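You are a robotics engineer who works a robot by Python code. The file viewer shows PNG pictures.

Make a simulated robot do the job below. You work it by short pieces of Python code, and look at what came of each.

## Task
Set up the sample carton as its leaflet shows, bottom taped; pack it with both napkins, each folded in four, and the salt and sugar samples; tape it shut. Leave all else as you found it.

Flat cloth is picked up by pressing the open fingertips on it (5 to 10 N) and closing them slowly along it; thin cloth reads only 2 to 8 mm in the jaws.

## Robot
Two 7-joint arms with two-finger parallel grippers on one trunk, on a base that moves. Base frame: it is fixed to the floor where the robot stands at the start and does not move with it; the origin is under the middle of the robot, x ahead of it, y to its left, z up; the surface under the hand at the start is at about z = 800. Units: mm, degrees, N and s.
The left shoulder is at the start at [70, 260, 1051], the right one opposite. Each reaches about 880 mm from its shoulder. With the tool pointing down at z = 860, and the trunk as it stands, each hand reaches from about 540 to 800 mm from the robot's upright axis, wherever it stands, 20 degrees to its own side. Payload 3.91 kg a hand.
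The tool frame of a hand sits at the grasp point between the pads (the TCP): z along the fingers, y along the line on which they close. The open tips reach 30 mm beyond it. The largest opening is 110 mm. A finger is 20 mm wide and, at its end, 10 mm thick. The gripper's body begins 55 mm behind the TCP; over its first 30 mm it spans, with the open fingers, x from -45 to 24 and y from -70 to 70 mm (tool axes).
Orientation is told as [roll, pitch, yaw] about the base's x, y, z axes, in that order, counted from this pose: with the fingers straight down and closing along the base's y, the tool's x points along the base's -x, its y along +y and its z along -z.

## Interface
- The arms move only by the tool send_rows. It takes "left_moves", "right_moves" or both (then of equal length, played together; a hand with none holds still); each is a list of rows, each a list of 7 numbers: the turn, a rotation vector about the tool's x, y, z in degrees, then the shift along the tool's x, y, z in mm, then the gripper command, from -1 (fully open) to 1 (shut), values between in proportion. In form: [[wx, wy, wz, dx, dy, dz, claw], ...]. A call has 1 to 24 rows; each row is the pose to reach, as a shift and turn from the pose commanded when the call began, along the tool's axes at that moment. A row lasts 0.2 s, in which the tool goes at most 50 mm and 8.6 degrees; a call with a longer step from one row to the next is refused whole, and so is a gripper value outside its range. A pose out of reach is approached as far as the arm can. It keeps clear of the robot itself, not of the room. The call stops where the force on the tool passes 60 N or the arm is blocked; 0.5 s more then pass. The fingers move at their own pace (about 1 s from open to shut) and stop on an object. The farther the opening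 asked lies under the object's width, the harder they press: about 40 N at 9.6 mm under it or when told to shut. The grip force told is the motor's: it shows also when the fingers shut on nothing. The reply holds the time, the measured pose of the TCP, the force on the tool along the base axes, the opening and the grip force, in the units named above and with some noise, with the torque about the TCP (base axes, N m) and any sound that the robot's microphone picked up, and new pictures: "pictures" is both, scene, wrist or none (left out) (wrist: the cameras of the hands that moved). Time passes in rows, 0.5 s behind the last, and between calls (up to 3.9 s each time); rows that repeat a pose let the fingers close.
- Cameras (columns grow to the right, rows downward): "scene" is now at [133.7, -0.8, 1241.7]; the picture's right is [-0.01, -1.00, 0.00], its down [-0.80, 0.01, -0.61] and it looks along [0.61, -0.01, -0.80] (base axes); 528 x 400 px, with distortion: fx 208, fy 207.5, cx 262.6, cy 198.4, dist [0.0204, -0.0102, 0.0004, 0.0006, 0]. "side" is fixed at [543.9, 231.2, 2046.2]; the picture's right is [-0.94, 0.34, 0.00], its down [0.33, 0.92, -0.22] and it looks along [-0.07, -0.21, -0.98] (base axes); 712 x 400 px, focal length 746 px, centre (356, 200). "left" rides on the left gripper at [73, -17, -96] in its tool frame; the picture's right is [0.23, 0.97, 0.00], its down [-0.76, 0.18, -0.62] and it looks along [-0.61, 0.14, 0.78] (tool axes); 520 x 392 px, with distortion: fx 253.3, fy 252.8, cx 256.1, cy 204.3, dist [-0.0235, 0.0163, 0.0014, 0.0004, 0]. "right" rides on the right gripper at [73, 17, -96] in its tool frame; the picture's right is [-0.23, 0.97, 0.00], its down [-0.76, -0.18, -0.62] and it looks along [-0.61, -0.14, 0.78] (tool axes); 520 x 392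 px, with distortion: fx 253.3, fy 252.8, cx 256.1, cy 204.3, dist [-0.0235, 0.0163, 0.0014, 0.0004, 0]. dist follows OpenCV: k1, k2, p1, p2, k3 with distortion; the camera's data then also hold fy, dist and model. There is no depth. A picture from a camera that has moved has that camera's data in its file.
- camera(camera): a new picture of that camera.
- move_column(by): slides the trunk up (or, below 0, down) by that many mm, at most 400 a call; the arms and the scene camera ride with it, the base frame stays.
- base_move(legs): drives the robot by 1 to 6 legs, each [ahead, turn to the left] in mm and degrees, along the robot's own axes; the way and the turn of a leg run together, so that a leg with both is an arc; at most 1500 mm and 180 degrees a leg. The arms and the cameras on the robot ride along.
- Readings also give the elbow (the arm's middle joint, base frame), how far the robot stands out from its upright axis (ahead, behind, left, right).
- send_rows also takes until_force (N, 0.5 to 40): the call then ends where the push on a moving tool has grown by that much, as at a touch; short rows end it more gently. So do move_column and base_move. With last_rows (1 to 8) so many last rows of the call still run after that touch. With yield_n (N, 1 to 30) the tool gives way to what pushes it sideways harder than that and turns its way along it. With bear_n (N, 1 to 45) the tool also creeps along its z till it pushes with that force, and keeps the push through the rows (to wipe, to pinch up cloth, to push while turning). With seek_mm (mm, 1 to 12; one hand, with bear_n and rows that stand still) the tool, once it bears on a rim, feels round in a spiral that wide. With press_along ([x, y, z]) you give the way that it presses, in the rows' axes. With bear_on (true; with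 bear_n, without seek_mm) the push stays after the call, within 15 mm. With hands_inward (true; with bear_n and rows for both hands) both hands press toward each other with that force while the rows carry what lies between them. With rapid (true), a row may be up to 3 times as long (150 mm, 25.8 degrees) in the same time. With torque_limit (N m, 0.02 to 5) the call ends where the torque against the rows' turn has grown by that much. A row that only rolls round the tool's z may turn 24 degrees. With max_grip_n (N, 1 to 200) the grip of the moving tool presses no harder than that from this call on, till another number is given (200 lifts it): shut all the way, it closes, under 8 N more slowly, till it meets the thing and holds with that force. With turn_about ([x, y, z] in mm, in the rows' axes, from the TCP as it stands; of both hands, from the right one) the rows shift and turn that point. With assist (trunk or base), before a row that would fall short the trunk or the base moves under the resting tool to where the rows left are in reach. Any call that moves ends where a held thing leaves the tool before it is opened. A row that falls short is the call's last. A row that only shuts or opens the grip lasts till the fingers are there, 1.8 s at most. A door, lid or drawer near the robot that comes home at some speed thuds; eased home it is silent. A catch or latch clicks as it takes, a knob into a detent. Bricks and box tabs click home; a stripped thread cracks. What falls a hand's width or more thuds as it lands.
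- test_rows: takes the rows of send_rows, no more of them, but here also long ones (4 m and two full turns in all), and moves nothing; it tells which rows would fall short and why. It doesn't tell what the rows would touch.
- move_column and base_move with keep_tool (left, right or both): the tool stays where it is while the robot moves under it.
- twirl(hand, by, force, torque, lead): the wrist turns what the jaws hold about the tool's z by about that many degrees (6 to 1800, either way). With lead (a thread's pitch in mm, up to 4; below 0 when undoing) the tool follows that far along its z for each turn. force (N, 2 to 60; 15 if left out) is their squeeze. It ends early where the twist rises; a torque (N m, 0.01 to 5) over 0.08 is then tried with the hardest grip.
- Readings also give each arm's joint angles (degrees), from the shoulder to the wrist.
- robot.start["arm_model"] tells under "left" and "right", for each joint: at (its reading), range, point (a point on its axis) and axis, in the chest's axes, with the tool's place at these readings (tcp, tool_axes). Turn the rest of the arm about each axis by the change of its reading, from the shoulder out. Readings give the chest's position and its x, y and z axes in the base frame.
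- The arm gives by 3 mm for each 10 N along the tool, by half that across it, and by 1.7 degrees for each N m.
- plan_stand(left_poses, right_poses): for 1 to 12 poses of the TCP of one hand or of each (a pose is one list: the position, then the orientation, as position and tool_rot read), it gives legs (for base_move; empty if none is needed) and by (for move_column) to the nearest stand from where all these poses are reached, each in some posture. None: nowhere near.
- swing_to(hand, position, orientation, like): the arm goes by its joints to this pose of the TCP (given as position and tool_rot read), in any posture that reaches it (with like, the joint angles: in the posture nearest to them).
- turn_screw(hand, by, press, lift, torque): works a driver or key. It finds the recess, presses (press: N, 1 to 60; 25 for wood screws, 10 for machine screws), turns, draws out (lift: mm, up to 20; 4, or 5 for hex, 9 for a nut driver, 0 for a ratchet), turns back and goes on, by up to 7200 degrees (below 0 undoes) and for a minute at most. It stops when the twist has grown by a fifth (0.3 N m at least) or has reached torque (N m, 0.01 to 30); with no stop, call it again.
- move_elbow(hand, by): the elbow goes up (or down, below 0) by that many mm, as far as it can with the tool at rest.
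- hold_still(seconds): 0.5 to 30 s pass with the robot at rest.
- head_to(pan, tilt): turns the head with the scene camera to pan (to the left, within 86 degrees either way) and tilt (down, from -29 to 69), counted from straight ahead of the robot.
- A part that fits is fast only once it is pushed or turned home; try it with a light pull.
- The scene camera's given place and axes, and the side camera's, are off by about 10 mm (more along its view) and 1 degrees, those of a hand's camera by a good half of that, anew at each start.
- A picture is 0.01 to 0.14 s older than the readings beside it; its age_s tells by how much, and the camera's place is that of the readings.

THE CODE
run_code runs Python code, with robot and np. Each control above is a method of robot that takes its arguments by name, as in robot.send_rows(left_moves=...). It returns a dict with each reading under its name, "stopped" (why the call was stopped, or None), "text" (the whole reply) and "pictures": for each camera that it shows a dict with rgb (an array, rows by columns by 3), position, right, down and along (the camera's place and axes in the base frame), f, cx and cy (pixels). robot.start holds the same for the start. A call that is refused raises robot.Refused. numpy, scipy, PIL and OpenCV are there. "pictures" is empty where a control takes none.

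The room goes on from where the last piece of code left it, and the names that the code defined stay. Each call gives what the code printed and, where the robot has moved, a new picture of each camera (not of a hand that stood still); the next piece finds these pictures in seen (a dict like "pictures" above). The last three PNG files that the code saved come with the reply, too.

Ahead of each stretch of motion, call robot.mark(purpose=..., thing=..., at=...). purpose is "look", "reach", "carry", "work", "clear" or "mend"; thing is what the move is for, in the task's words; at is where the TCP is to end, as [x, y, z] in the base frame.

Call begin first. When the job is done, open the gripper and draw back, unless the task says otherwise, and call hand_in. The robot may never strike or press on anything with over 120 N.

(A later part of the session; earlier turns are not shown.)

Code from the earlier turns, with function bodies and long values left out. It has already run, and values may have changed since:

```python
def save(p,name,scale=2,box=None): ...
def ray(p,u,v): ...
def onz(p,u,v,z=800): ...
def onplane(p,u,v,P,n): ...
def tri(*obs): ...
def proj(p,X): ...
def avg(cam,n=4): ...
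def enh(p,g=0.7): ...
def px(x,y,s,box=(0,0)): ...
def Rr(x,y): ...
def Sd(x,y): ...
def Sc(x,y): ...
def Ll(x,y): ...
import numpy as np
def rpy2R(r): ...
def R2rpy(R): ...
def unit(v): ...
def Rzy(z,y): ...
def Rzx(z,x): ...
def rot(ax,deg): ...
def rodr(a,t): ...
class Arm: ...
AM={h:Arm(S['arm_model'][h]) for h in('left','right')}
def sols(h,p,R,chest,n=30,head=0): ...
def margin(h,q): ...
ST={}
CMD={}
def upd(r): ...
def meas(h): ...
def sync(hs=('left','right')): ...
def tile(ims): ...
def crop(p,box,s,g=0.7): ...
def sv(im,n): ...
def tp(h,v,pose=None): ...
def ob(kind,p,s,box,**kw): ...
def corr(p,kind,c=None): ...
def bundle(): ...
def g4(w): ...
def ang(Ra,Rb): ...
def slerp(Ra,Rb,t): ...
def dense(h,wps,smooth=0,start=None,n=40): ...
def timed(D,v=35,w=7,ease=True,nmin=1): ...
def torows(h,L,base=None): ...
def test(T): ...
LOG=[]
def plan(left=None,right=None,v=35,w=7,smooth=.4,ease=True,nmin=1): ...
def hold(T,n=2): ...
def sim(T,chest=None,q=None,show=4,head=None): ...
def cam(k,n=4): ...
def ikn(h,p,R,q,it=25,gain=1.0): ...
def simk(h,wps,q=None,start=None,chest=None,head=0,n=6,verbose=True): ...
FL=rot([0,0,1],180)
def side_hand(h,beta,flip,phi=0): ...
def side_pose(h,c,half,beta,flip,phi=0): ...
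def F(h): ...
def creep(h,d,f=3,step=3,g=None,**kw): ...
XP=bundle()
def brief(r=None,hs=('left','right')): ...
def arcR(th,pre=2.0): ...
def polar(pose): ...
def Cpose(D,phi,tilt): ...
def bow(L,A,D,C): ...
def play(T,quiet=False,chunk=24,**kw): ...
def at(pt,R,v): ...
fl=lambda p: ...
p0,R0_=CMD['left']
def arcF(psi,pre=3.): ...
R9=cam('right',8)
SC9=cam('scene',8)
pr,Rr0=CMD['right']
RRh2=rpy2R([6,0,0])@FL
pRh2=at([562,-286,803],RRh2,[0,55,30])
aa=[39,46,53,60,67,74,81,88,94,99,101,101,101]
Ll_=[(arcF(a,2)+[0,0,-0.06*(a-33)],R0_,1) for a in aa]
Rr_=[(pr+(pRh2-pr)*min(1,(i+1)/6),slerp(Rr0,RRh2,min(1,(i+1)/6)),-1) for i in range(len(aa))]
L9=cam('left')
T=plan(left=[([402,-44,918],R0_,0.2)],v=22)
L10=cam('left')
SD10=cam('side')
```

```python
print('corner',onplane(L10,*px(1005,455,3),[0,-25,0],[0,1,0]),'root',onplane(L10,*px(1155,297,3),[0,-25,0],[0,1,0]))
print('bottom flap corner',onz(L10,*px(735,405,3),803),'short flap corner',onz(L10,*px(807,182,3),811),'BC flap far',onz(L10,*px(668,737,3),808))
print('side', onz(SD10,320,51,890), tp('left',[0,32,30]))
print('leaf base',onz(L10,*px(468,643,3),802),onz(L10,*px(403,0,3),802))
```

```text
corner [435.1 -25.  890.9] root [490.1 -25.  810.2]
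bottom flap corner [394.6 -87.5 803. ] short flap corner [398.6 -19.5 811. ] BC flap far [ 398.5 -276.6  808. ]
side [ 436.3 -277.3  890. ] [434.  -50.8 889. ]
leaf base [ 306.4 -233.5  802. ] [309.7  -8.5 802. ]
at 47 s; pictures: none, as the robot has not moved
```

```python
def manifold(h,p,R,q,chest=None,step=8,N=14):
    chest=np.array(ST['chest position']) if chest is None else np.array(chest,float); a=AM[h]; p=np.array(p,float)-chest
    q,e=a.ik(p,R,q); out=[q]
    for sgn in(1,-1):
        qq=q.copy(); prev=None
        for i in range(N):
            P,Rr,pts,axs=a.fk(qq); J=np.vstack([np.cross(axs,P-pts).T,200*axs.T]); nv=np.linalg.svd(J)[2][-1]
            if prev is None: nv=nv*np.sign(nv[2])*sgn
            elif nv@prev<0: nv=-nv
            prev=nv; q2,e=a.ik(p,R,qq+nv*step)
            if e>1 or np.abs(q2-qq).max()<1: break
            qq=q2; out.append(qq) if sgn>0 else out.insert(0,qq)
    for qq in out:
        pts=a.fk(qq)[2]+chest; print(qq.round().astype(int).tolist(),'el',pts[3].round(),'j5',pts[4].round(),'j6',pts[5].round())
for lean in (12,25):
    Rt=rot([1,0,0],-lean)@rpy2R([0,0,-90]); print(lean)
    manifold('left',at([419,-48,805],Rt,[0,60,30]),Rt,np.array(ST['left_joint angles']))
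```

```text
12
[97, -18, -144, 106, -23, -12, 115] el [ 425.  126. 1290.] j5 [ 374.    7. 1096.] j6 [ 359.   -2. 1020.]
[95, -16, -141, 106, -27, -13, 113] el [ 430.  138. 1281.] j5 [ 375.    7. 1096.] j6 [ 359.   -2. 1020.]
[92, -13, -137, 105, -32, -13, 111] el [ 435.  154. 1267.] j5 [ 376.    7. 1095.] j6 [ 359.   -2. 1020.]
[90, -10, -133, 105, -37, -14, 109] el [ 438.  170. 1252.] j5 [ 377.    7. 1095.] j6 [ 359.   -2. 1020.]
[87, -8, -128, 105, -42, -16, 107] el [ 440.  184. 1235.] j5 [ 379.    7. 1094.] j6 [ 359.   -2. 1020.]
[84, -6, -124, 104, -47, -17, 105] el [ 440.  197. 1218.] j5 [ 381.    7. 1094.] j6 [ 359.   -2. 1020.]
[81, -4, -119, 104, -52, -18, 103] el [ 439.  209. 1200.] j5 [ 383.    8. 1093.] j6 [ 359.   -2. 1020.]
[78, -2, -115, 103, -57, -20, 101] el [ 436.  219. 1181.] j5 [ 385.    8. 1092.] j6 [ 359.   -2. 1020.]
[74, -1, -110, 103, -61, -22, 99] el [ 431.  227. 1163.] j5 [ 388.    8. 1091.] j6 [ 359.   -2. 1020.]
[71, 1, -105, 102, -66, -24, 97] el [ 425.  234. 1144.] j5 [ 390.    9. 1090.] j6 [ 359.   -2. 1020.]
[68, 1, -101, 102, -71, -26, 95] el [ 418.  239. 1125.] j5 [ 393.    9. 1089.] j6 [ 359.   -2. 1020.]
[64, 2, -96, 101, -75, -28, 94] el [ 410.  243. 1107.] j5 [ 395.   10. 1088.] j6 [ 359.   -2. 1020.]
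[61, 2, -91, 100, -80, -30, 92] el [ 401.  244. 1089.] j5 [ 398.   10. 1086.] j6 [ 359.   -2. 1020.]
[60, 2, -90, 100, -81, -31, 92] el [ 398.  244. 1084.] j5 [ 399.   10. 1085.] j6 [ 359.   -2. 1020.]
25
[91, -6, -144, 110, -12, -21, 100] el [ 444.  200. 1259.] j5 [ 386.   71. 1072.] j6 [ 359.   45. 1004.]
[90, -5, -141, 110, -15, -21, 99] el [ 446.  210. 1251.] j5 [ 386.   72. 1072.] j6 [ 359.   45. 1004.]
[88, -2, -137, 109, -20, -21, 97] el [ 446.  228. 1236.] j5 [ 387.   72. 1071.] j6 [ 359.   45. 1004.]
[85, 1, -132, 109, -24, -22, 95] el [ 445.  244. 1220.] j5 [ 388.   73. 1071.] j6 [ 359.   45. 1004.]
[82, 4, -128, 109, -29, -23, 93] el [ 443.  258. 1203.] j5 [ 389.   74. 1070.] j6 [ 359.   45. 1004.]
[79, 6, -123, 109, -34, -23, 91] el [ 439.  272. 1186.] j5 [ 390.   75. 1069.] j6 [ 359.   45. 1004.]
[76, 8, -118, 109, -39, -24, 89] el [ 434.  283. 1168.] j5 [ 391.   76. 1068.] j6 [ 359.   45. 1004.]
[73, 9, -113, 108, -43, -25, 87] el [ 427.  293. 1150.] j5 [ 392.   76. 1067.] j6 [ 359.   45. 1004.]
[69, 11, -108, 108, -48, -26, 85] el [ 419.  300. 1132.] j5 [ 393.   77. 1066.] j6 [ 359.   45. 1004.]
[66, 12, -103, 108, -52, -28, 83] el [ 411.  306. 1113.] j5 [ 395.   78. 1065.] j6 [ 359.   45. 1004.]
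[62, 12, -98, 107, -56, -29, 81] el [ 401.  311. 1095.] j5 [ 396.   79. 1063.] j6 [ 359.   45. 1004.]
[59, 13, -92, 107, -61, -31, 79] el [ 390.  313. 1078.] j5 [ 398.   80. 1062.] j6 [ 359.   45. 1004.]
[55, 13, -87, 106, -65, -32, 78] el [ 379.  314. 1061.] j5 [ 399.   81. 1060.] j6 [ 359.   45. 1004.]
[52, 13, -82, 106, -69, -34, 76] el [ 367.  313. 1044.] j5 [ 401.   82. 1058.] j6 [ 359.   45. 1004.]
[48, 12, -77, 105, -74, -36, 74] el [ 355.  310. 1028.] j5 [ 403.   83. 1056.] j6 [ 359.   45. 1004.]
[45, 11, -72, 105, -78, -38, 73] el [ 342.  305. 1014.] j5 [ 404.   84. 1054.] j6 [ 359.   45. 1004.]
[42, 11, -68, 104, -81, -39, 72] el [ 333.  301. 1004.] j5 [ 405.   84. 1053.] j6 [ 359.   45. 1004.]
at 47 s; pictures: none, as the robot has not moved
```

```python
RLp=rot([0,1,0],1.0)@rot([1,0,0],-9)@rpy2R([0,0,-90]); fL=[0,60,30]
print(tp('left',[0,-60,30],(at([415,-51,803],RLp,fL),RLp)))
robot.mark(purpose="reach",thing="lower carton flap",at=fl(at([415,-51,803],RLp,fL)))
T=plan(left=[(at([412,-51,885],RLp,fL),RLp,-1),(at([413,-51,855],RLp,fL),RLp,-1)],v=20); r=play(T)
r=upd(robot.move_elbow(hand='left',by=60)); brief(r,['left']); print(ST['left_elbow'])
L10=cam('left');SD10=cam('side');save(enh(L10),'a.png',3)
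```

```text
[295.  -51.  805.1]
stopped: None | clock 48.4
L [348.8, -46.9, 887.6] [-1.0, -8.9, -89.7] F [-11.2, -0.2, 6.4] M [0.05, -0.05, 0.06] w 108.3 0.0 q [84, -5, -110, 108, -64, -14, 110]
stopped: None | clock 49.3
L [353.3, -46.8, 885.6] [-0.9, -8.9, -89.6] F [0.2, -0.6, 0.9] M [0.02, 0.0, -0.02] w 109.8 0.0 q [94, -10, -124, 109, -47, -10, 114]
[438.0, 168.0, 1284.0]
at 49 s; pictures: scene, left, side, a.png
```

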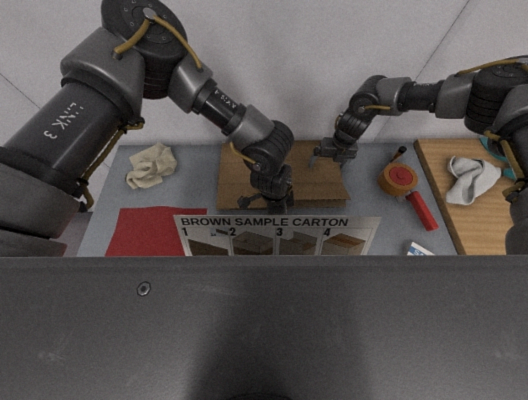

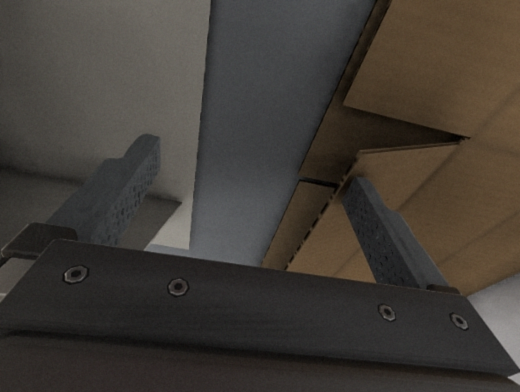

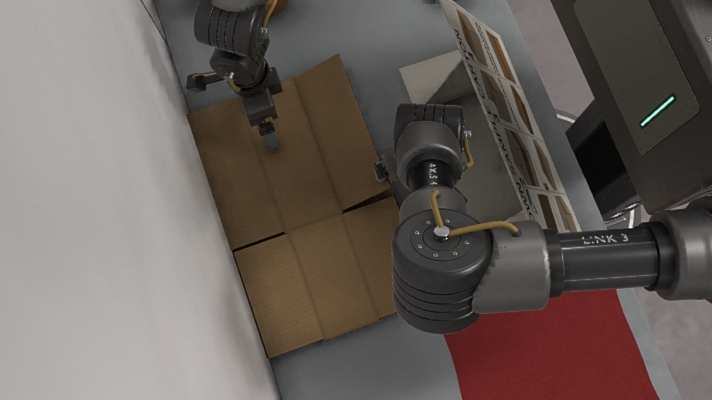

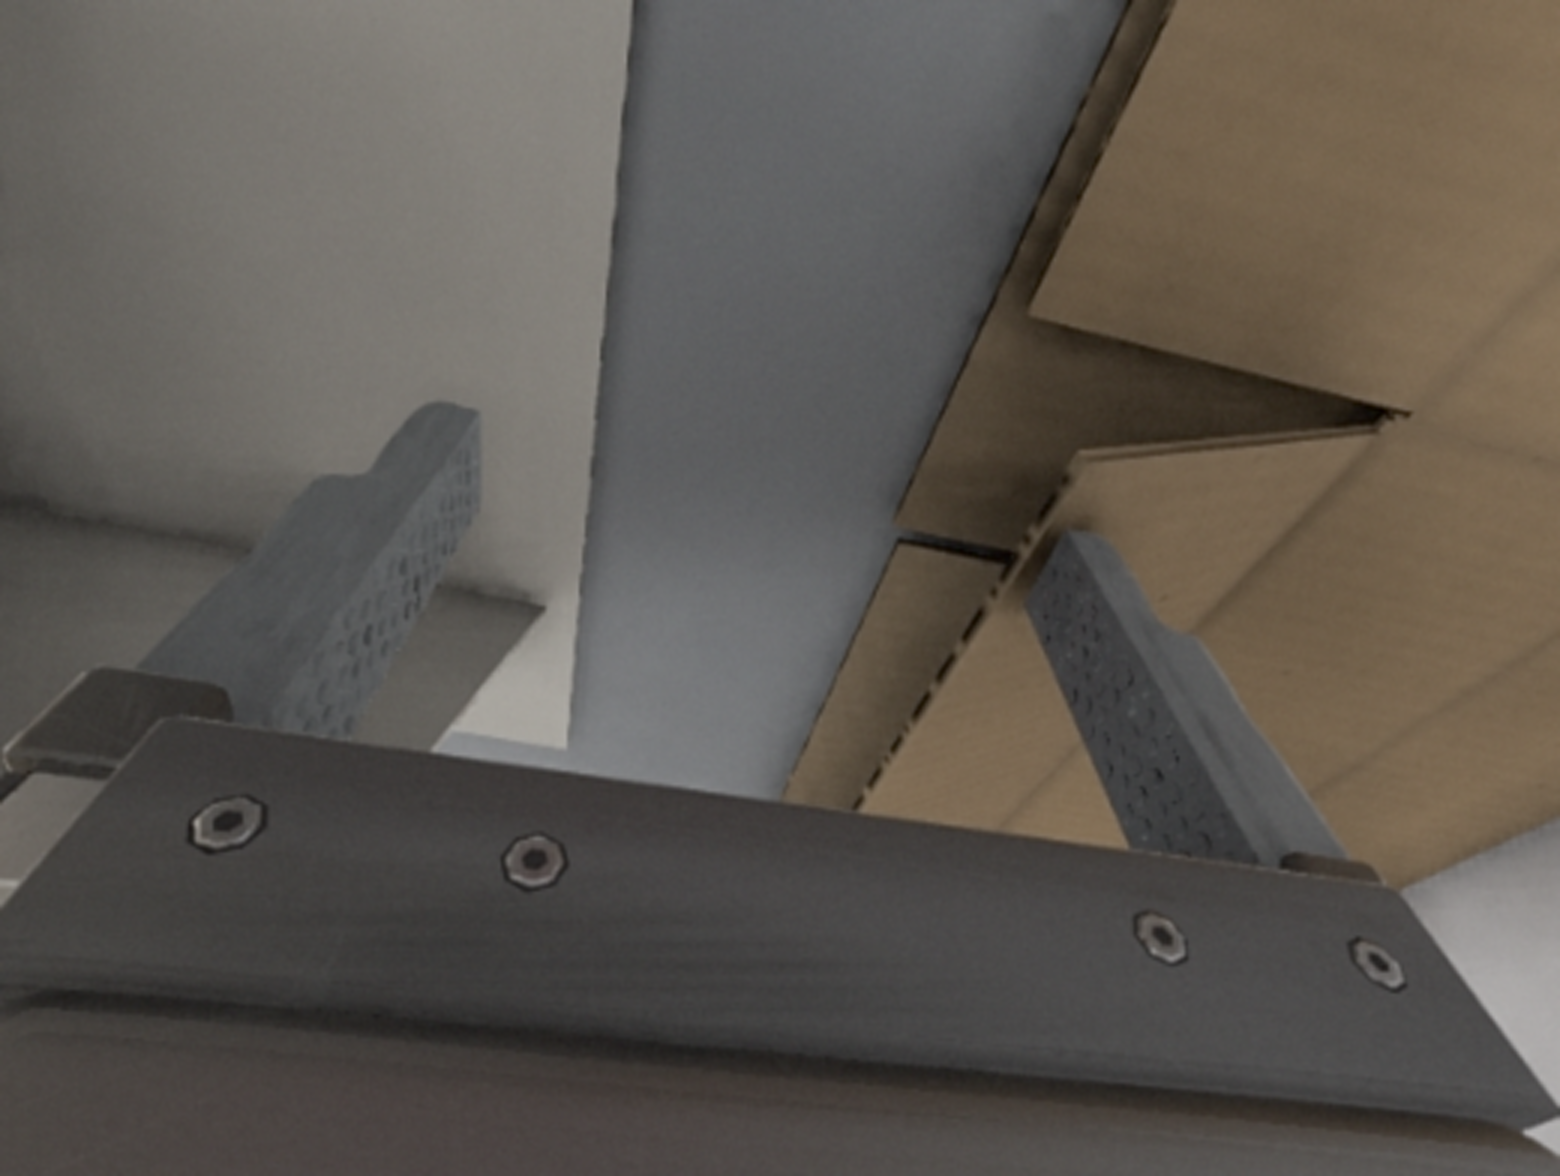

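```python
robot.mark(purpose="clear",thing="carton flap",at=[365,-30,950])
pl,Rl=CMD['left']
T=plan(left=[(pl+[0,8,60],Rl,-0.3)],v=25); r=play(T)
L11=cam('left');SD11=cam('side');save(enh(L11),'a.png',3)
```

```text
stopped: None | clock 50.4
L [352.9, -38.0, 945.4] [-0.8, -9.0, -89.6] F [0.3, -0.1, 0.0] M [0.02, 0.05, -0.01] w 71.8 0.1 q [100, -6, -116, 116, -53, -6, 119]
at 50 s; pictures: scene, left, side, a.png
```

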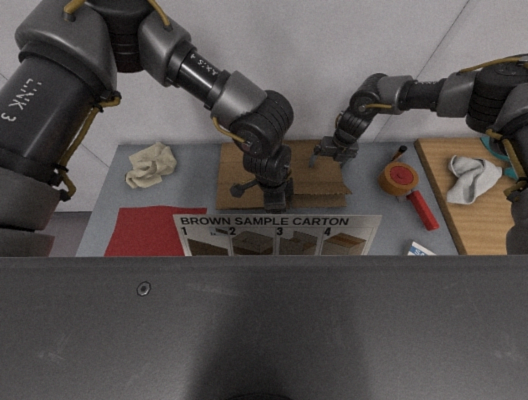

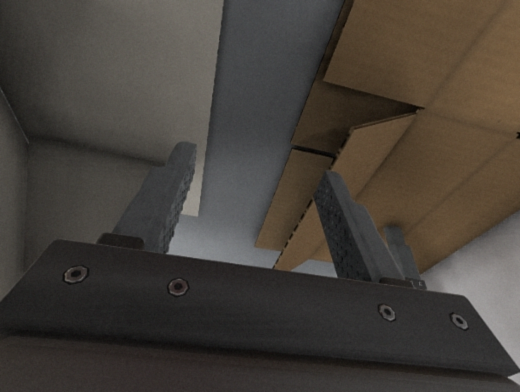

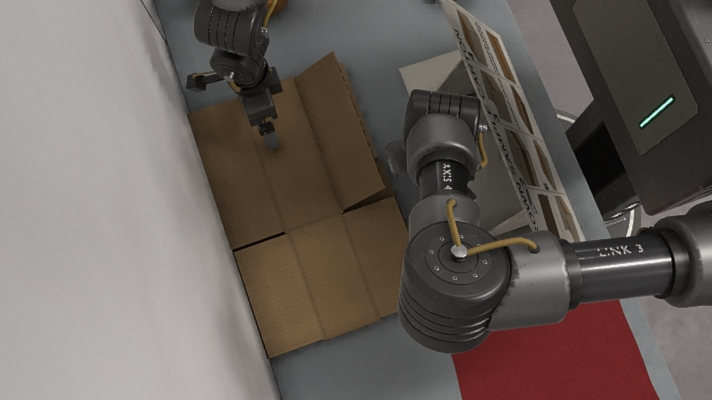

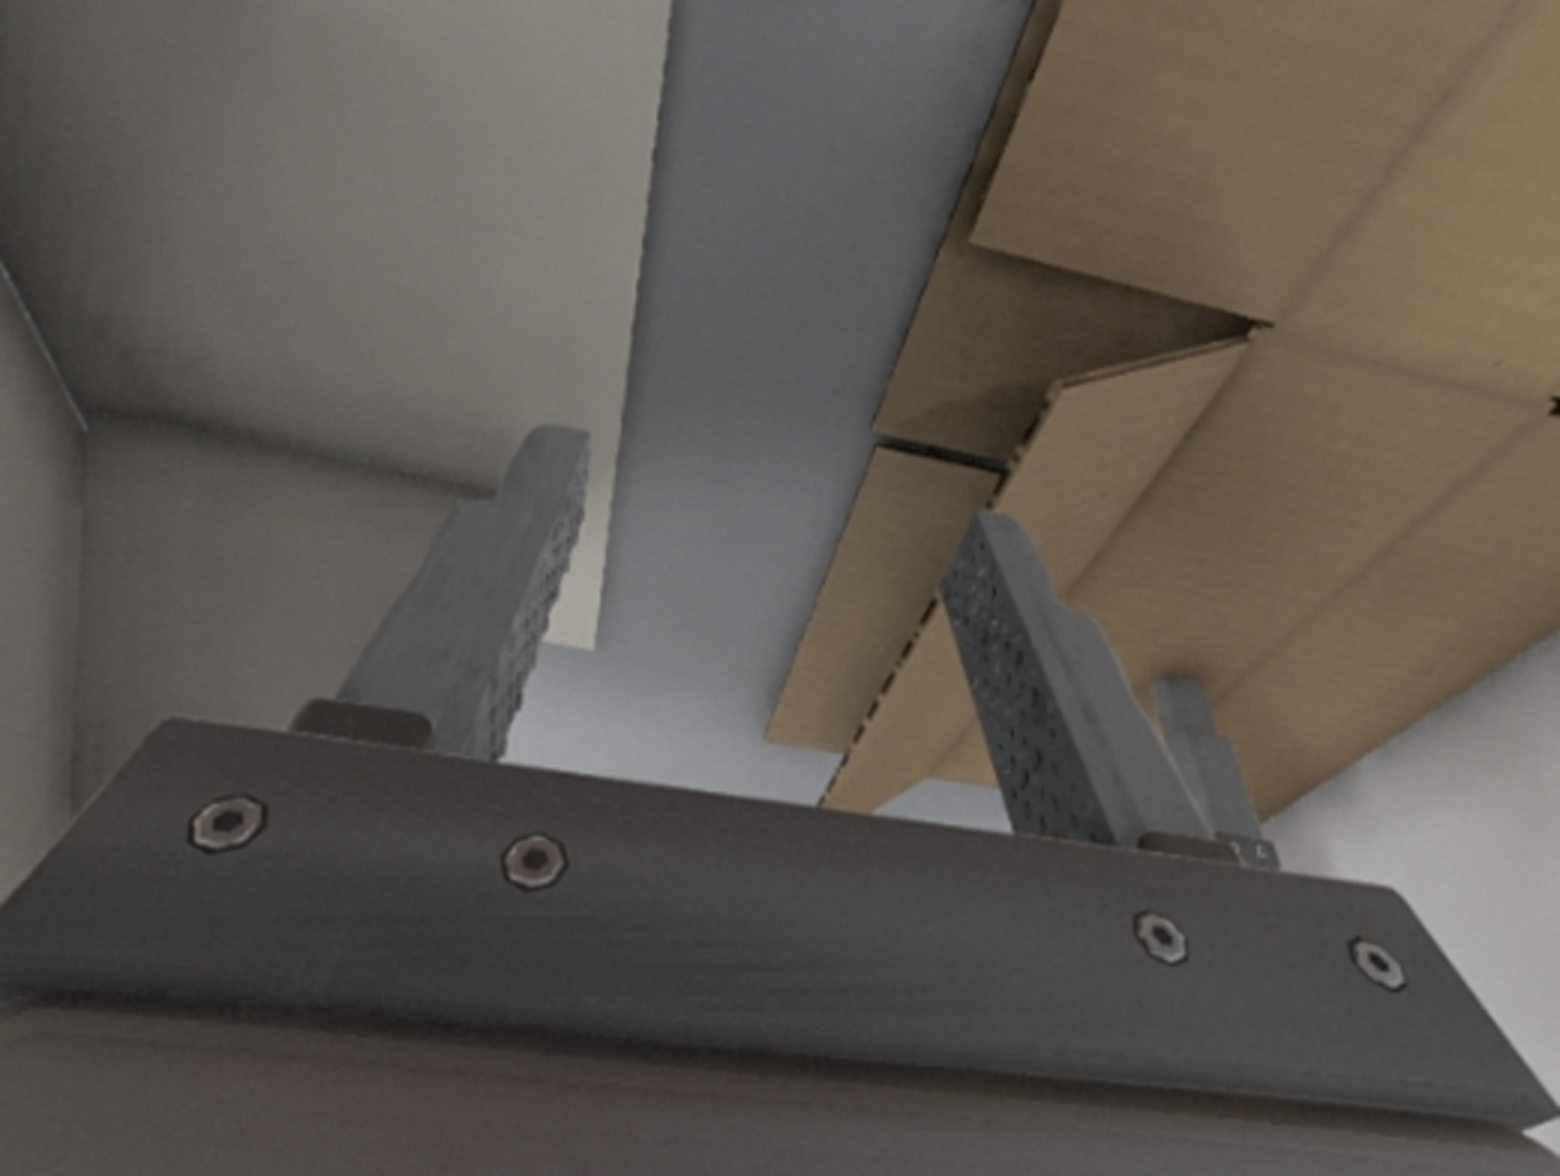

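```python
c1=onplane(L11,*px(1056,386,3),[0,-25,0],[0,1,0]); r1=onplane(L11,*px(1248,337,3),[0,-25,0],[0,1,0]); print(c1,r1,np.degrees(np.arctan2(c1[2]-r1[2],r1[0]-c1[0])))
print('side corner',onz(SD11,332,52,c1[2]))
psi0=float(np.degrees(np.arctan2(c1[2]-r1[2],r1[0]-c1[0])))
def flapgrip(root,e,ug=68,gam=60):
    u=np.array([-np.cos(np.radians(e)),0,np.sin(np.radians(e))]); g=np.radians(gam)
    z=-np.cos(g)*u+np.sin(g)*np.array([0,1,0]); x=np.sin(g)*u+np.cos(g)*np.array([0,1,0])
    return np.array(root,float)+ug*u,Rzx(z,x)
root0=np.array([490,-245,810.5])
pg,Rg=flapgrip(root0,psi0); print(pg,Rg.round(2).tolist())
pre=pg-70*Rg[:,2]
pr,Rr0=CMD['right']
q=simk('right',[(pr+[-20,-70,110],Rr0),(pre+[20,0,40],slerp(Rr0,Rg,.8)),(pre,Rg),(pg,Rg),flapgrip([450,-260,900],psi0+30),flapgrip([385,-300,1000],psi0+90),flapgrip([385,-300,996],90),flapgrip([570,-110,996],90),flapgrip([500,40,996],90)])
print(ang(Rr0,Rg))
```

```text
[410.3 -25.  872.5] [485.8 -25.  812.3] 38.529787997052
side corner [ 416.1 -276.3  872.5]
[ 436.8 -245.   852.9] [[-0.68, 0.62, 0.39], [0.5, -0.0, 0.87], [0.54, 0.78, -0.31]]
  r 1 err 0 marg 20 [97, 40, -115, 94, -64, 7, -35] el [ 378. -481. 1297.] j5 [ 534. -327. 1215.] j6 [ 542. -324. 1138.]
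  r 2 err 0 marg 8 [47, 76, -95, 118, 6, 3, -164] el [ 156. -620. 1190.] j5 [ 284. -490. 1043.] j6 [ 327. -438. 1004.]
  r 3 err 23 marg 3 [68, 60, -144, 95, 45, 30, -169] el [ 248. -580. 1176.] j5 [ 293. -522.  954.] j6 [ 348. -480.  919.]
  r 4 err 22 marg 3 [67, 51, -144, 95, 45, 21, -169] el [ 293. -543. 1155.] j5 [ 326. -467.  936.] j6 [ 374. -415.  904.]
  r 5 err 9 marg 3 [59, 72, -91, 115, -19, 21, -154] el [ 195. -611. 1200.] j5 [ 358. -475. 1101.] j6 [ 390. -425. 1052.]
  r 6 err 0 marg 28 [84, 65, -97, 98, -52, 59, -110] el [ 258. -589. 1250.] j5 [ 462. -487. 1197.] j6 [ 487. -465. 1128.]
  r 7 err 0 marg 23 [61, 81, -71, 121, -42, 36, -129] el [ 153. -629. 1241.] j5 [ 349. -504. 1215.] j6 [ 385. -465. 1159.]
  r 8 err 0 marg 25 [81, 41, -88, 93, -36, 28, -118] el [ 370. -488. 1227.] j5 [ 537. -325. 1208.] j6 [ 570. -275. 1159.]
  r 9 err 0 marg 39 [74, 27, -81, 105, -38, 4, -108] el [ 408. -408. 1184.] j5 [ 494. -191. 1199.] j6 [ 500. -125. 1159.]
132.80342593030764
at 50 s; pictures: none, as the robot has not moved
```

```python
chest=np.array(ST['chest position'])
for gam in (30,45,60,75):
  for e in (38.5,48):
    p,R=flapgrip(root0,e,68,gam)
    q=np.array([60,60,-95,110,0,10,-150.])
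    q,err=ikn('right',p-chest,R,q,it=40); pts=AM['right'].fk(q)[2]+chest
    print(gam,e,round(err),round(margin('right',q)),q.round().astype(int).tolist(),'el',pts[3].round(),'j5',pts[4].round(),'j6',pts[5].round(),'cam',tp('right',[85,17,-96],(p,R)).round(),'box',tp('right',[-75,0,-115],(p,R)).round())
```

```text
30 38.5 41 3 [78, 52, -144, 118, 26, -28, -169] el [ 307. -546. 1198.] j5 [ 320. -403. 1013.] j6 [ 343. -338.  978.] cam [ 349. -219.  944.] box [ 388. -367.  891.]
30 48 7 3 [79, 53, -144, 120, 24, -28, -169] el [ 303. -551. 1205.] j5 [ 319. -404. 1023.] j6 [ 341. -339.  987.] cam [ 373. -219.  966.] box [ 403. -367.  907.]
45 38.5 36 3 [73, 53, -144, 106, 35, 0, -169] el [ 293. -553. 1180.] j5 [ 322. -444.  975.] j6 [ 360. -386.  939.] cam [ 347. -253.  946.] box [ 415. -379.  870.]
45 48 5 3 [77, 55, -144, 111, 28, -4, -169] el [ 291. -559. 1198.] j5 [ 326. -438. 1001.] j6 [ 359. -380.  962.] cam [ 371. -253.  968.] box [ 426. -379.  882.]
60 38.5 17 3 [67, 51, -144, 95, 45, 21, -169] el [ 293. -543. 1155.] j5 [ 326. -467.  936.] j6 [ 374. -415.  904.] cam [ 352. -286.  942.] box [ 443. -382.  848.]
60 48 0 3 [69, 56, -135, 101, 27, 19, -169] el [ 275. -563. 1172.] j5 [ 339. -461.  972.] j6 [ 381. -410.  932.] cam [ 376. -286.  963.] box [ 449. -382.  855.]
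75 38.5 0 3 [61, 51, -134, 85, 43, 39, -169] el [ 283. -540. 1131.] j5 [ 344. -474.  915.] j6 [ 398. -429.  883.] cam [ 364. -316.  933.] box [ 470. -375.  826.]
75 48 0 7 [59, 54, -124, 88, 29, 42, -165] el [ 270. -552. 1137.] j5 [ 360. -472.  936.] j6 [ 412. -429.  898.] cam [ 386. -316.  952.] box [ 473. -375.  829.]
at 50 s; pictures: none, as the robot has not moved
```

```python
def flapgrip(root,e,ug=68,gam=35):
    u=np.array([-np.cos(np.radians(e)),0,np.sin(np.radians(e))]); g=np.radians(gam)
    z=-np.cos(g)*u+np.sin(g)*np.array([0,1,0]); x=-(np.sin(g)*u+np.cos(g)*np.array([0,1,0]))
    return np.array(root,float)+ug*u,Rzx(z,x)
root0=np.array([488,-240,810.8]); psi0=39.5
pg,Rg=flapgrip(root0,psi0); pre=pg-80*Rg[:,2]; print(pg,pre,Rg.round(2).tolist())
wp=[(pr+[-5,-12,90],Rr0,-.6),([440,-315,975],slerp(Rr0,Rg,.6),0),(pre,Rg,g4(34))]
q=simk('right',wp+[(pg,Rg),flapgrip([450,-260,900],psi0+30),flapgrip([385,-300,1000],psi0+90),flapgrip([385,-300,996],90),flapgrip([570,-110,996],90),flapgrip([500,40,996],90)])
RLg=rot([1,0,0],-25)@rpy2R([0,0,-90])
pl,Rl=CMD['left']
wl=[(pl+[10,20,100],Rl,0),([365,20,1150],slerp(Rl,RLg,.6),0.2),([372,-20,1190],RLg,g4(40))]
q=simk('left',wl+[([372,-110,1060],RLg),([372,80,1060],RLg)])
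T=plan(left=wl,right=wp,w=8); test(T)
```

```text
[ 435.5 -240.   854.1] [ 385.  -285.9  895.7] [[0.44, -0.64, 0.63], [-0.82, 0.0, 0.57], [-0.36, -0.77, -0.52]]
  r 1 err 0 marg 22 [93, 32, -114, 90, -62, 6, -31] el [ 407. -434. 1282.] j5 [ 550. -270. 1195.] j6 [ 557. -266. 1118.]
  r 2 err 0 marg 20 [55, 74, -69, 124, -46, -4, -8] el [ 182. -617. 1210.] j5 [ 357. -463. 1181.] j6 [ 378. -418. 1122.]
  r 3 err 0 marg 16 [6, 73, -58, 127, 6, -15, -17] el [ 100. -614. 1141.] j5 [ 222. -453. 1022.] j6 [ 265. -395.  995.]
  r 4 err 0 marg 18 [8, 58, -51, 117, -6, -18, -19] el [ 121. -568. 1058.] j5 [ 274. -410.  977.] j6 [ 315. -349.  953.]
  r 5 err 0 marg 16 [57, 69, -74, 128, -45, -10, 40] el [ 214. -602. 1193.] j5 [ 360. -421. 1166.] j6 [ 372. -369. 1110.]
  r 6 err 0 marg 19 [105, 49, -122, 95, -64, 59, 61] el [ 333. -529. 1329.] j5 [ 516. -406. 1249.] j6 [ 527. -409. 1173.]
  r 7 err 0 marg 14 [97, 74, -96, 130, -59, 20, 62] el [ 205. -615. 1288.] j5 [ 361. -440. 1286.] j6 [ 385. -409. 1220.]
  r 8 err 0 marg 18 [95, 33, -98, 93, -53, 20, 68] el [ 404. -438. 1303.] j5 [ 546. -253. 1285.] j6 [ 570. -219. 1220.]
  r 9 err 0 marg 32 [94, 17, -95, 102, -51, 5, 88] el [ 440. -341. 1298.] j5 [ 493. -113. 1283.] j6 [ 500.  -69. 1220.]
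  l 1 err 0 marg 19 [110, 1, -106, 121, -58, 5, 121] el [ 429.  234. 1395.] j5 [ 362.   27. 1309.] j6 [ 367.   11. 1233.]
  l 2 err 0 marg 14 [119, 16, -98, 130, -54, 13, 121] el [ 396.  337. 1454.] j5 [ 351.  113. 1399.] j6 [ 366.   81. 1330.]
  l 3 err 0 marg 15 [120, 15, -93, 125, -53, 15, 121] el [ 394.  330. 1460.] j5 [ 355.  101. 1426.] j6 [ 372.   60. 1362.]
  l 4 err 0 marg 19 [102, -1, -98, 114, -55, -4, 116] el [ 440.  221. 1350.] j5 [ 376.    1. 1303.] j6 [ 372.  -30. 1232.]
  l 5 err 0 marg 7 [104, 29, -102, 137, -54, -3, 107] el [ 406.  419. 1350.] j5 [ 376.  192. 1303.] j6 [ 372.  160. 1232.]
TEST 16 rows: every row is in reach
at 50 s; pictures: scene, side
```

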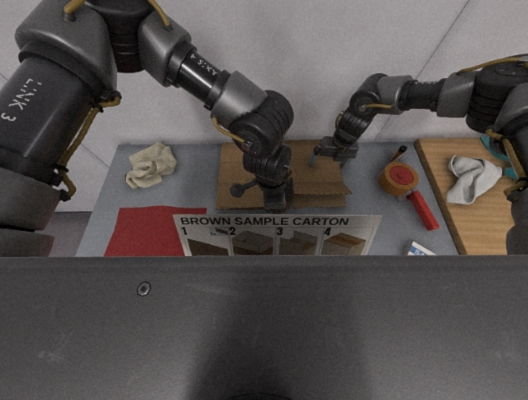

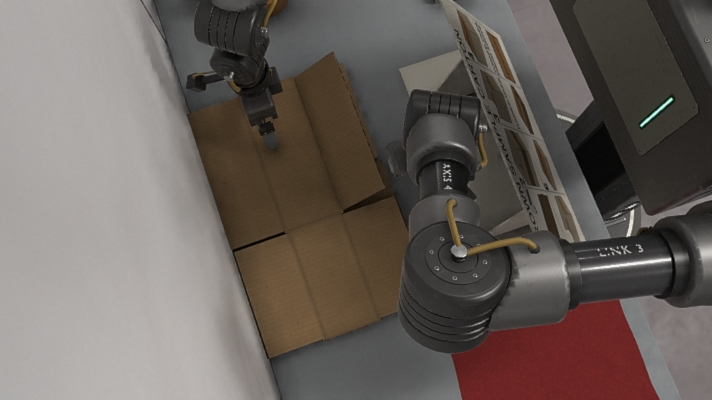

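```python
robot.mark(purpose="reach",thing="carton flap",at=fl(pre))
r=play(T)
R12=cam('right');save(enh(R12),'a.png',3)
print(proj(R12,[[416,-277,872],[488,-277,811],[412,-25,872]])*3)
```

```text
stopped: None | clock 54.3
L [371.7, -20.3, 1190.0] [-0.1, -24.8, -89.8] F [0.2, -0.1, -0.1] M [-0.01, 0.04, 0.0] w 41.8 0.1 q [122, 15, -95, 126, -50, 15, 122]
R [385.0, -286.2, 896.1] [-55.9, -21.7, 118.4] F [0.3, -0.2, -0.2] M [-0.01, 0.02, 0.02] w 32.8 0.1 q [48, 74, -111, 127, 23, -15, -15]
[[772.7 389.7]
 [713.7   9. ]
 [879.1 664.4]]
at 54 s; pictures: scene, right, left, side, a.png
```

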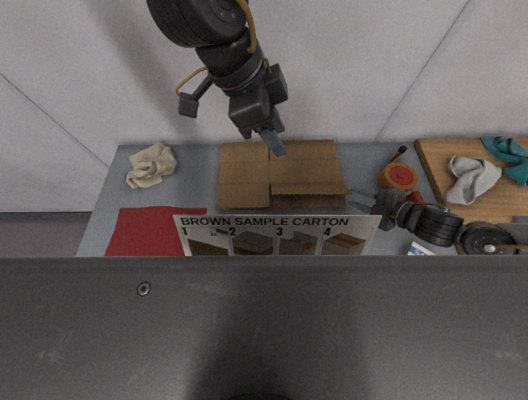

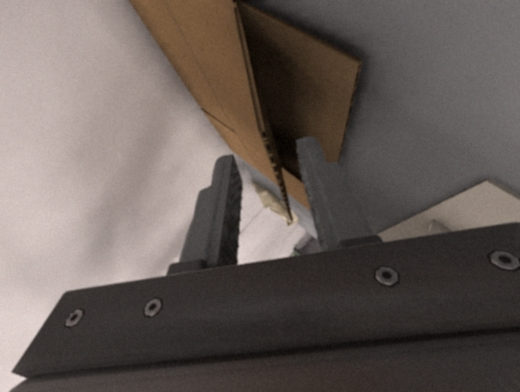

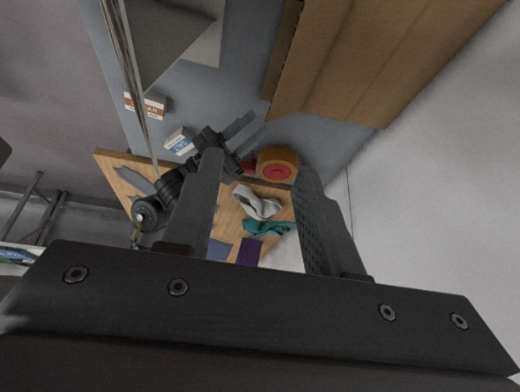

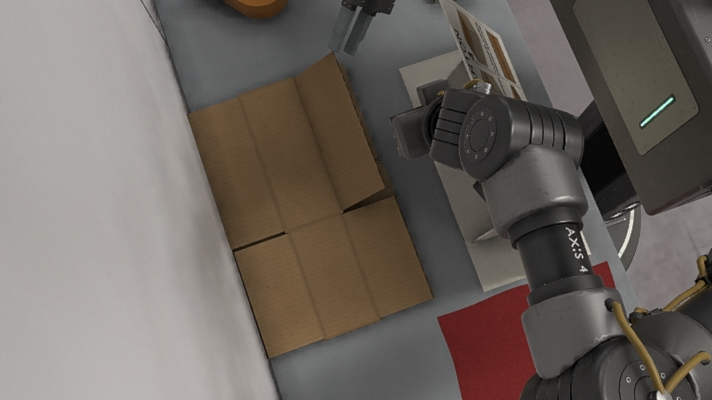

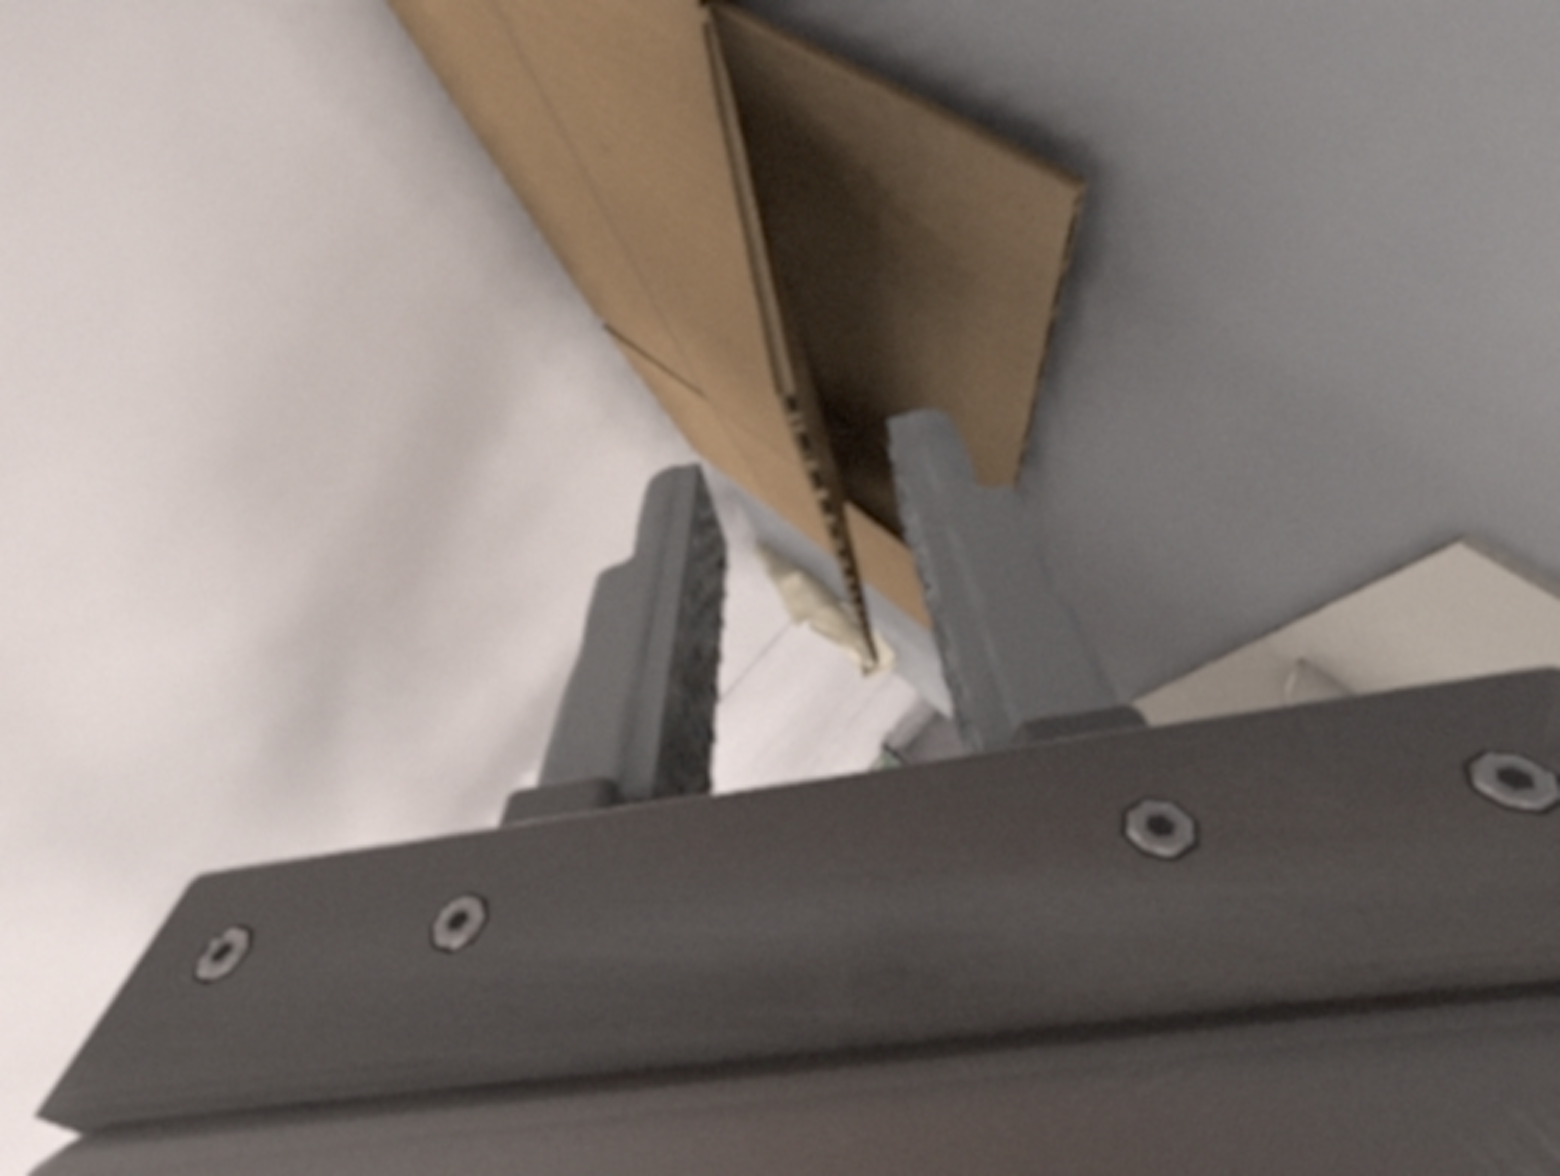

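```python
robot.mark(purpose="reach",thing="carton flap",at=fl(pg))
T=plan(right=[(pg-30*Rg[:,2],Rg,g4(28)),(pg,Rg,g4(22))],v=22); T['right']+= [(pg,Rg,1)]*2
r=play(T)
```

```text
NOTE ['left_mean force: [0.43, 0.0, 0.04]', 'right_mean force: [0.17, -0.28, 1.07]']
stopped: None | clock 56.6
R [436.2, -239.9, 854.7] [-56.1, -22.0, 118.5] F [0.2, -0.2, 1.0] M [0.08, 0.01, -0.02] w 2.9 40.0 q [48, 62, -108, 117, 22, -18, -11]
at 57 s; pictures: scene, right, side
```

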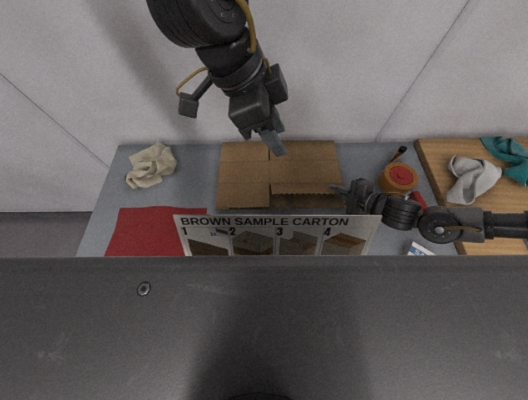

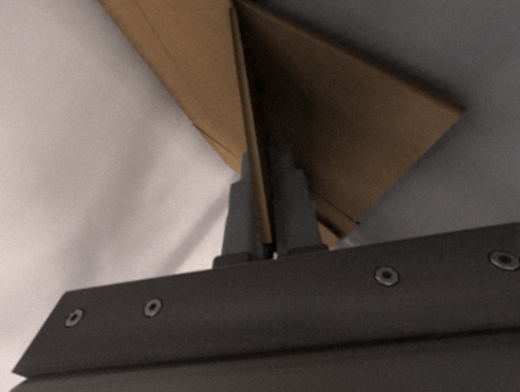

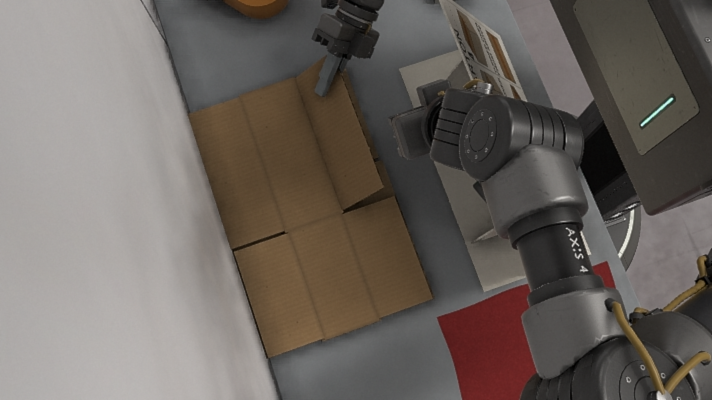

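```python
def uppose(t):
    ew=90*t; s=t*t*(3-2*t)
    root=np.array([488-103*min(1,t*1.15)**0.8,-240-45*s,810.8-6*t+196*np.sin(np.radians(ew))+14*min(1,t*4)-6*t])
    return flapgrip(root,psi0+ew-2*t)
wp=[uppose(t) for t in np.linspace(0,1,13)[1:]]
T=plan(right=wp,v=26,w=5,smooth=0); test(T)
robot.mark(purpose="carry",thing="sample carton",at=fl(wp[-1][0]))
r=play(T)
R13=cam('right');L13=cam('left');SC13=cam('scene');SD13=cam('side');save(enh(L13),'a.png',2);save(enh(R13),'b.png',2)
```

```text
TEST 20 rows: every row is in reach
stopped: stopped in row 12 (right hand): the held thing left the tool; the commanded pose is now the measured one | clock 59.4
R [414.9, -268.1, 1040.9] [0.8, -35.2, 89.4] F [0.3, 0.1, -0.1] M [-0.02, 0.04, 0.01] w 0.0 30.7 q [98, 66, -104, 125, -52, 17, 64]
at 59 s; pictures: scene, right, side, a.png, b.png
```

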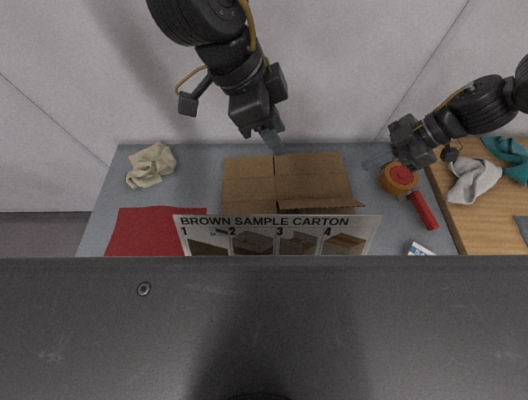

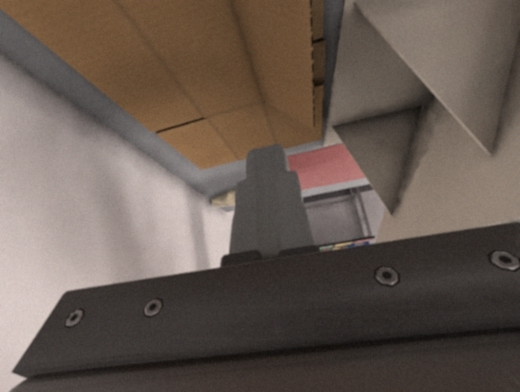

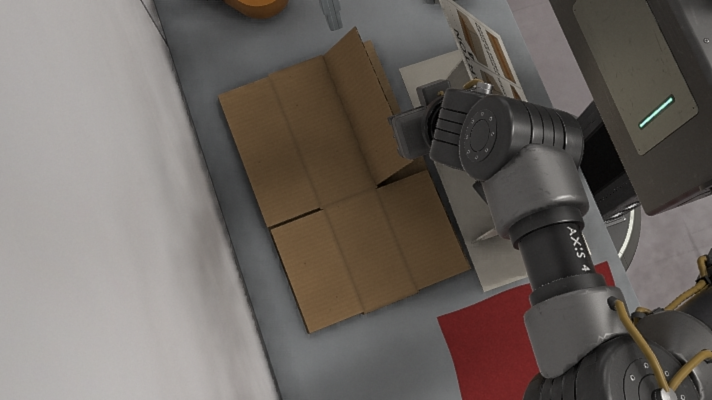

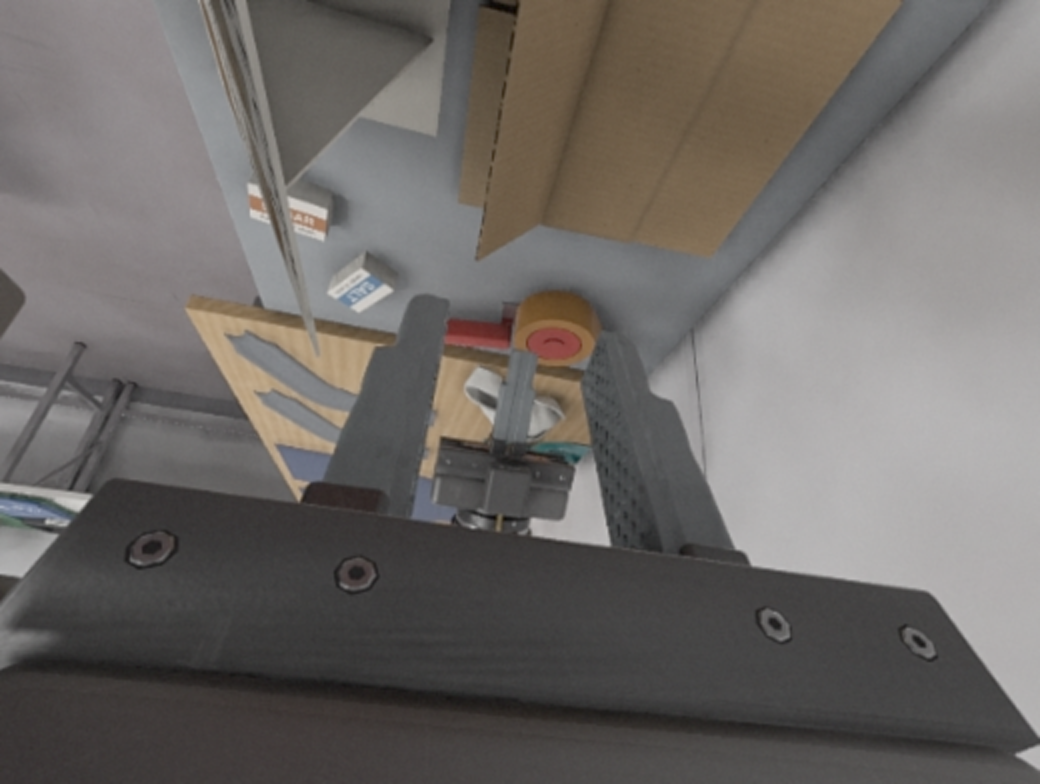

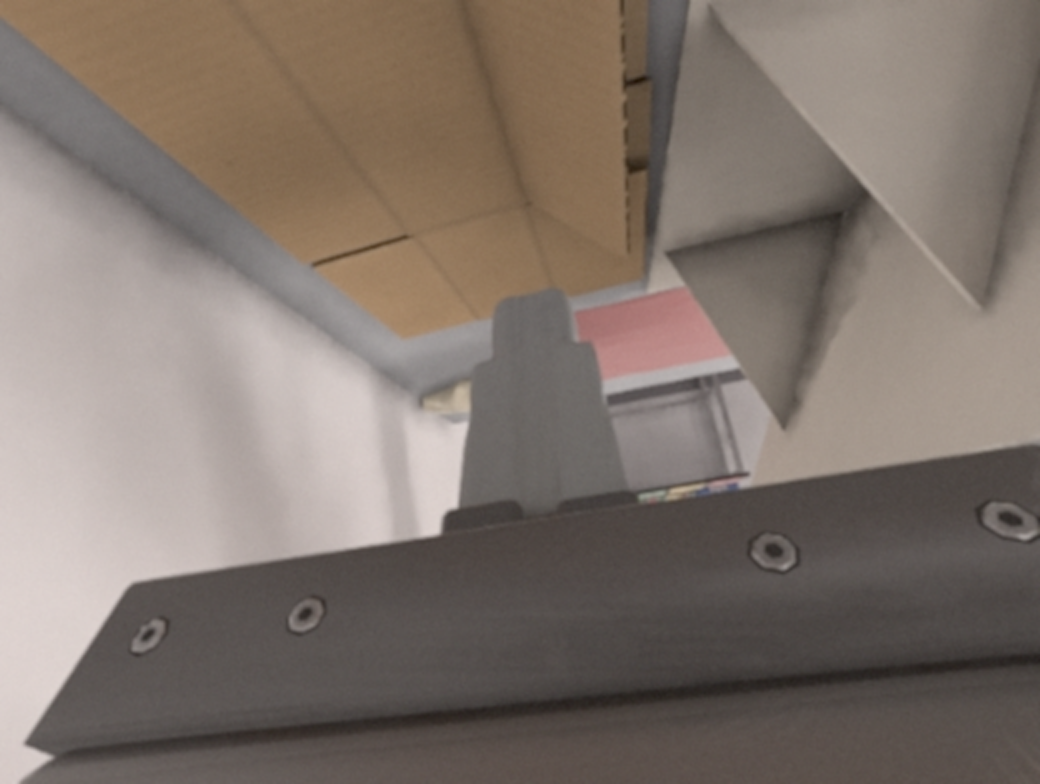

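```python
print(LOG[-1][-500:])
def S_(x,y,z): return onz(SD13,x,y,z)
sv(crop(SD13,(200,10,490,350),4),'a.png'); sv(crop(SC13,(200,125,380,225),7),'b.png')
print('flap corner',tri((L13,*px(476,261,2)),(SD13,357,26)),'rootC',tri((L13,*px(543,224,2)),(SD13,322,57)),'farR',tri((L13,*px(713,256,2)),(SD13,219,96)))
print('slotNi',tri((R13,*px(527,203,2)),(SD13,378,187)),'slotFi',tri((R13,*px(408,237,2)),(SD13,321,209)))
print('leaf base corner',onz(L13,*px(438,135,2),802),XP['leafbR'])
```

```text
125.1, -52.1, 16.9, 63.5]
right_elbow: [251.0, -593.0, 1292.0]
right joints allow a turn about the tool's z of: [100.0, -230.0]
trunk travel left (down, up): [-784.0, 156.0]
robot x, y, heading: [2.2, -6.1, 0.1]
stands out: [470.0, 280.0, 400.0, 670.0]
chest position: [0.3, -0.3, 1274.4]
chest axes: [[1.0, 0.0, -0.0002], [0.0, 1.0, 0.0002], [0.0002, -0.0002, 1.0]]
head pan, tilt: [0.1, 63.9]
stopped in row 12 (right hand): the held thing left the tool; the commanded pose is now the measured one
flap corner (array([ 364.1, -298.3,  889.7]), [1.3, 1.3]) rootC (array([ 429.8, -297.4,  817.9]), [0.2, 0.2]) farR (array([ 624.3, -290. ,  814.6]), [1.1, 1.1])
slotNi (array([419.3, -41.8, 815.2]), [1.5, 1.5]) slotFi (array([521.4, -38.6, 814.2]), [0.2, 0.2])
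leaf base corner [ 308.5 -235.9  802. ] [ 307.  -235.5  801.6]
at 59 s; pictures: a.png, b.png
```

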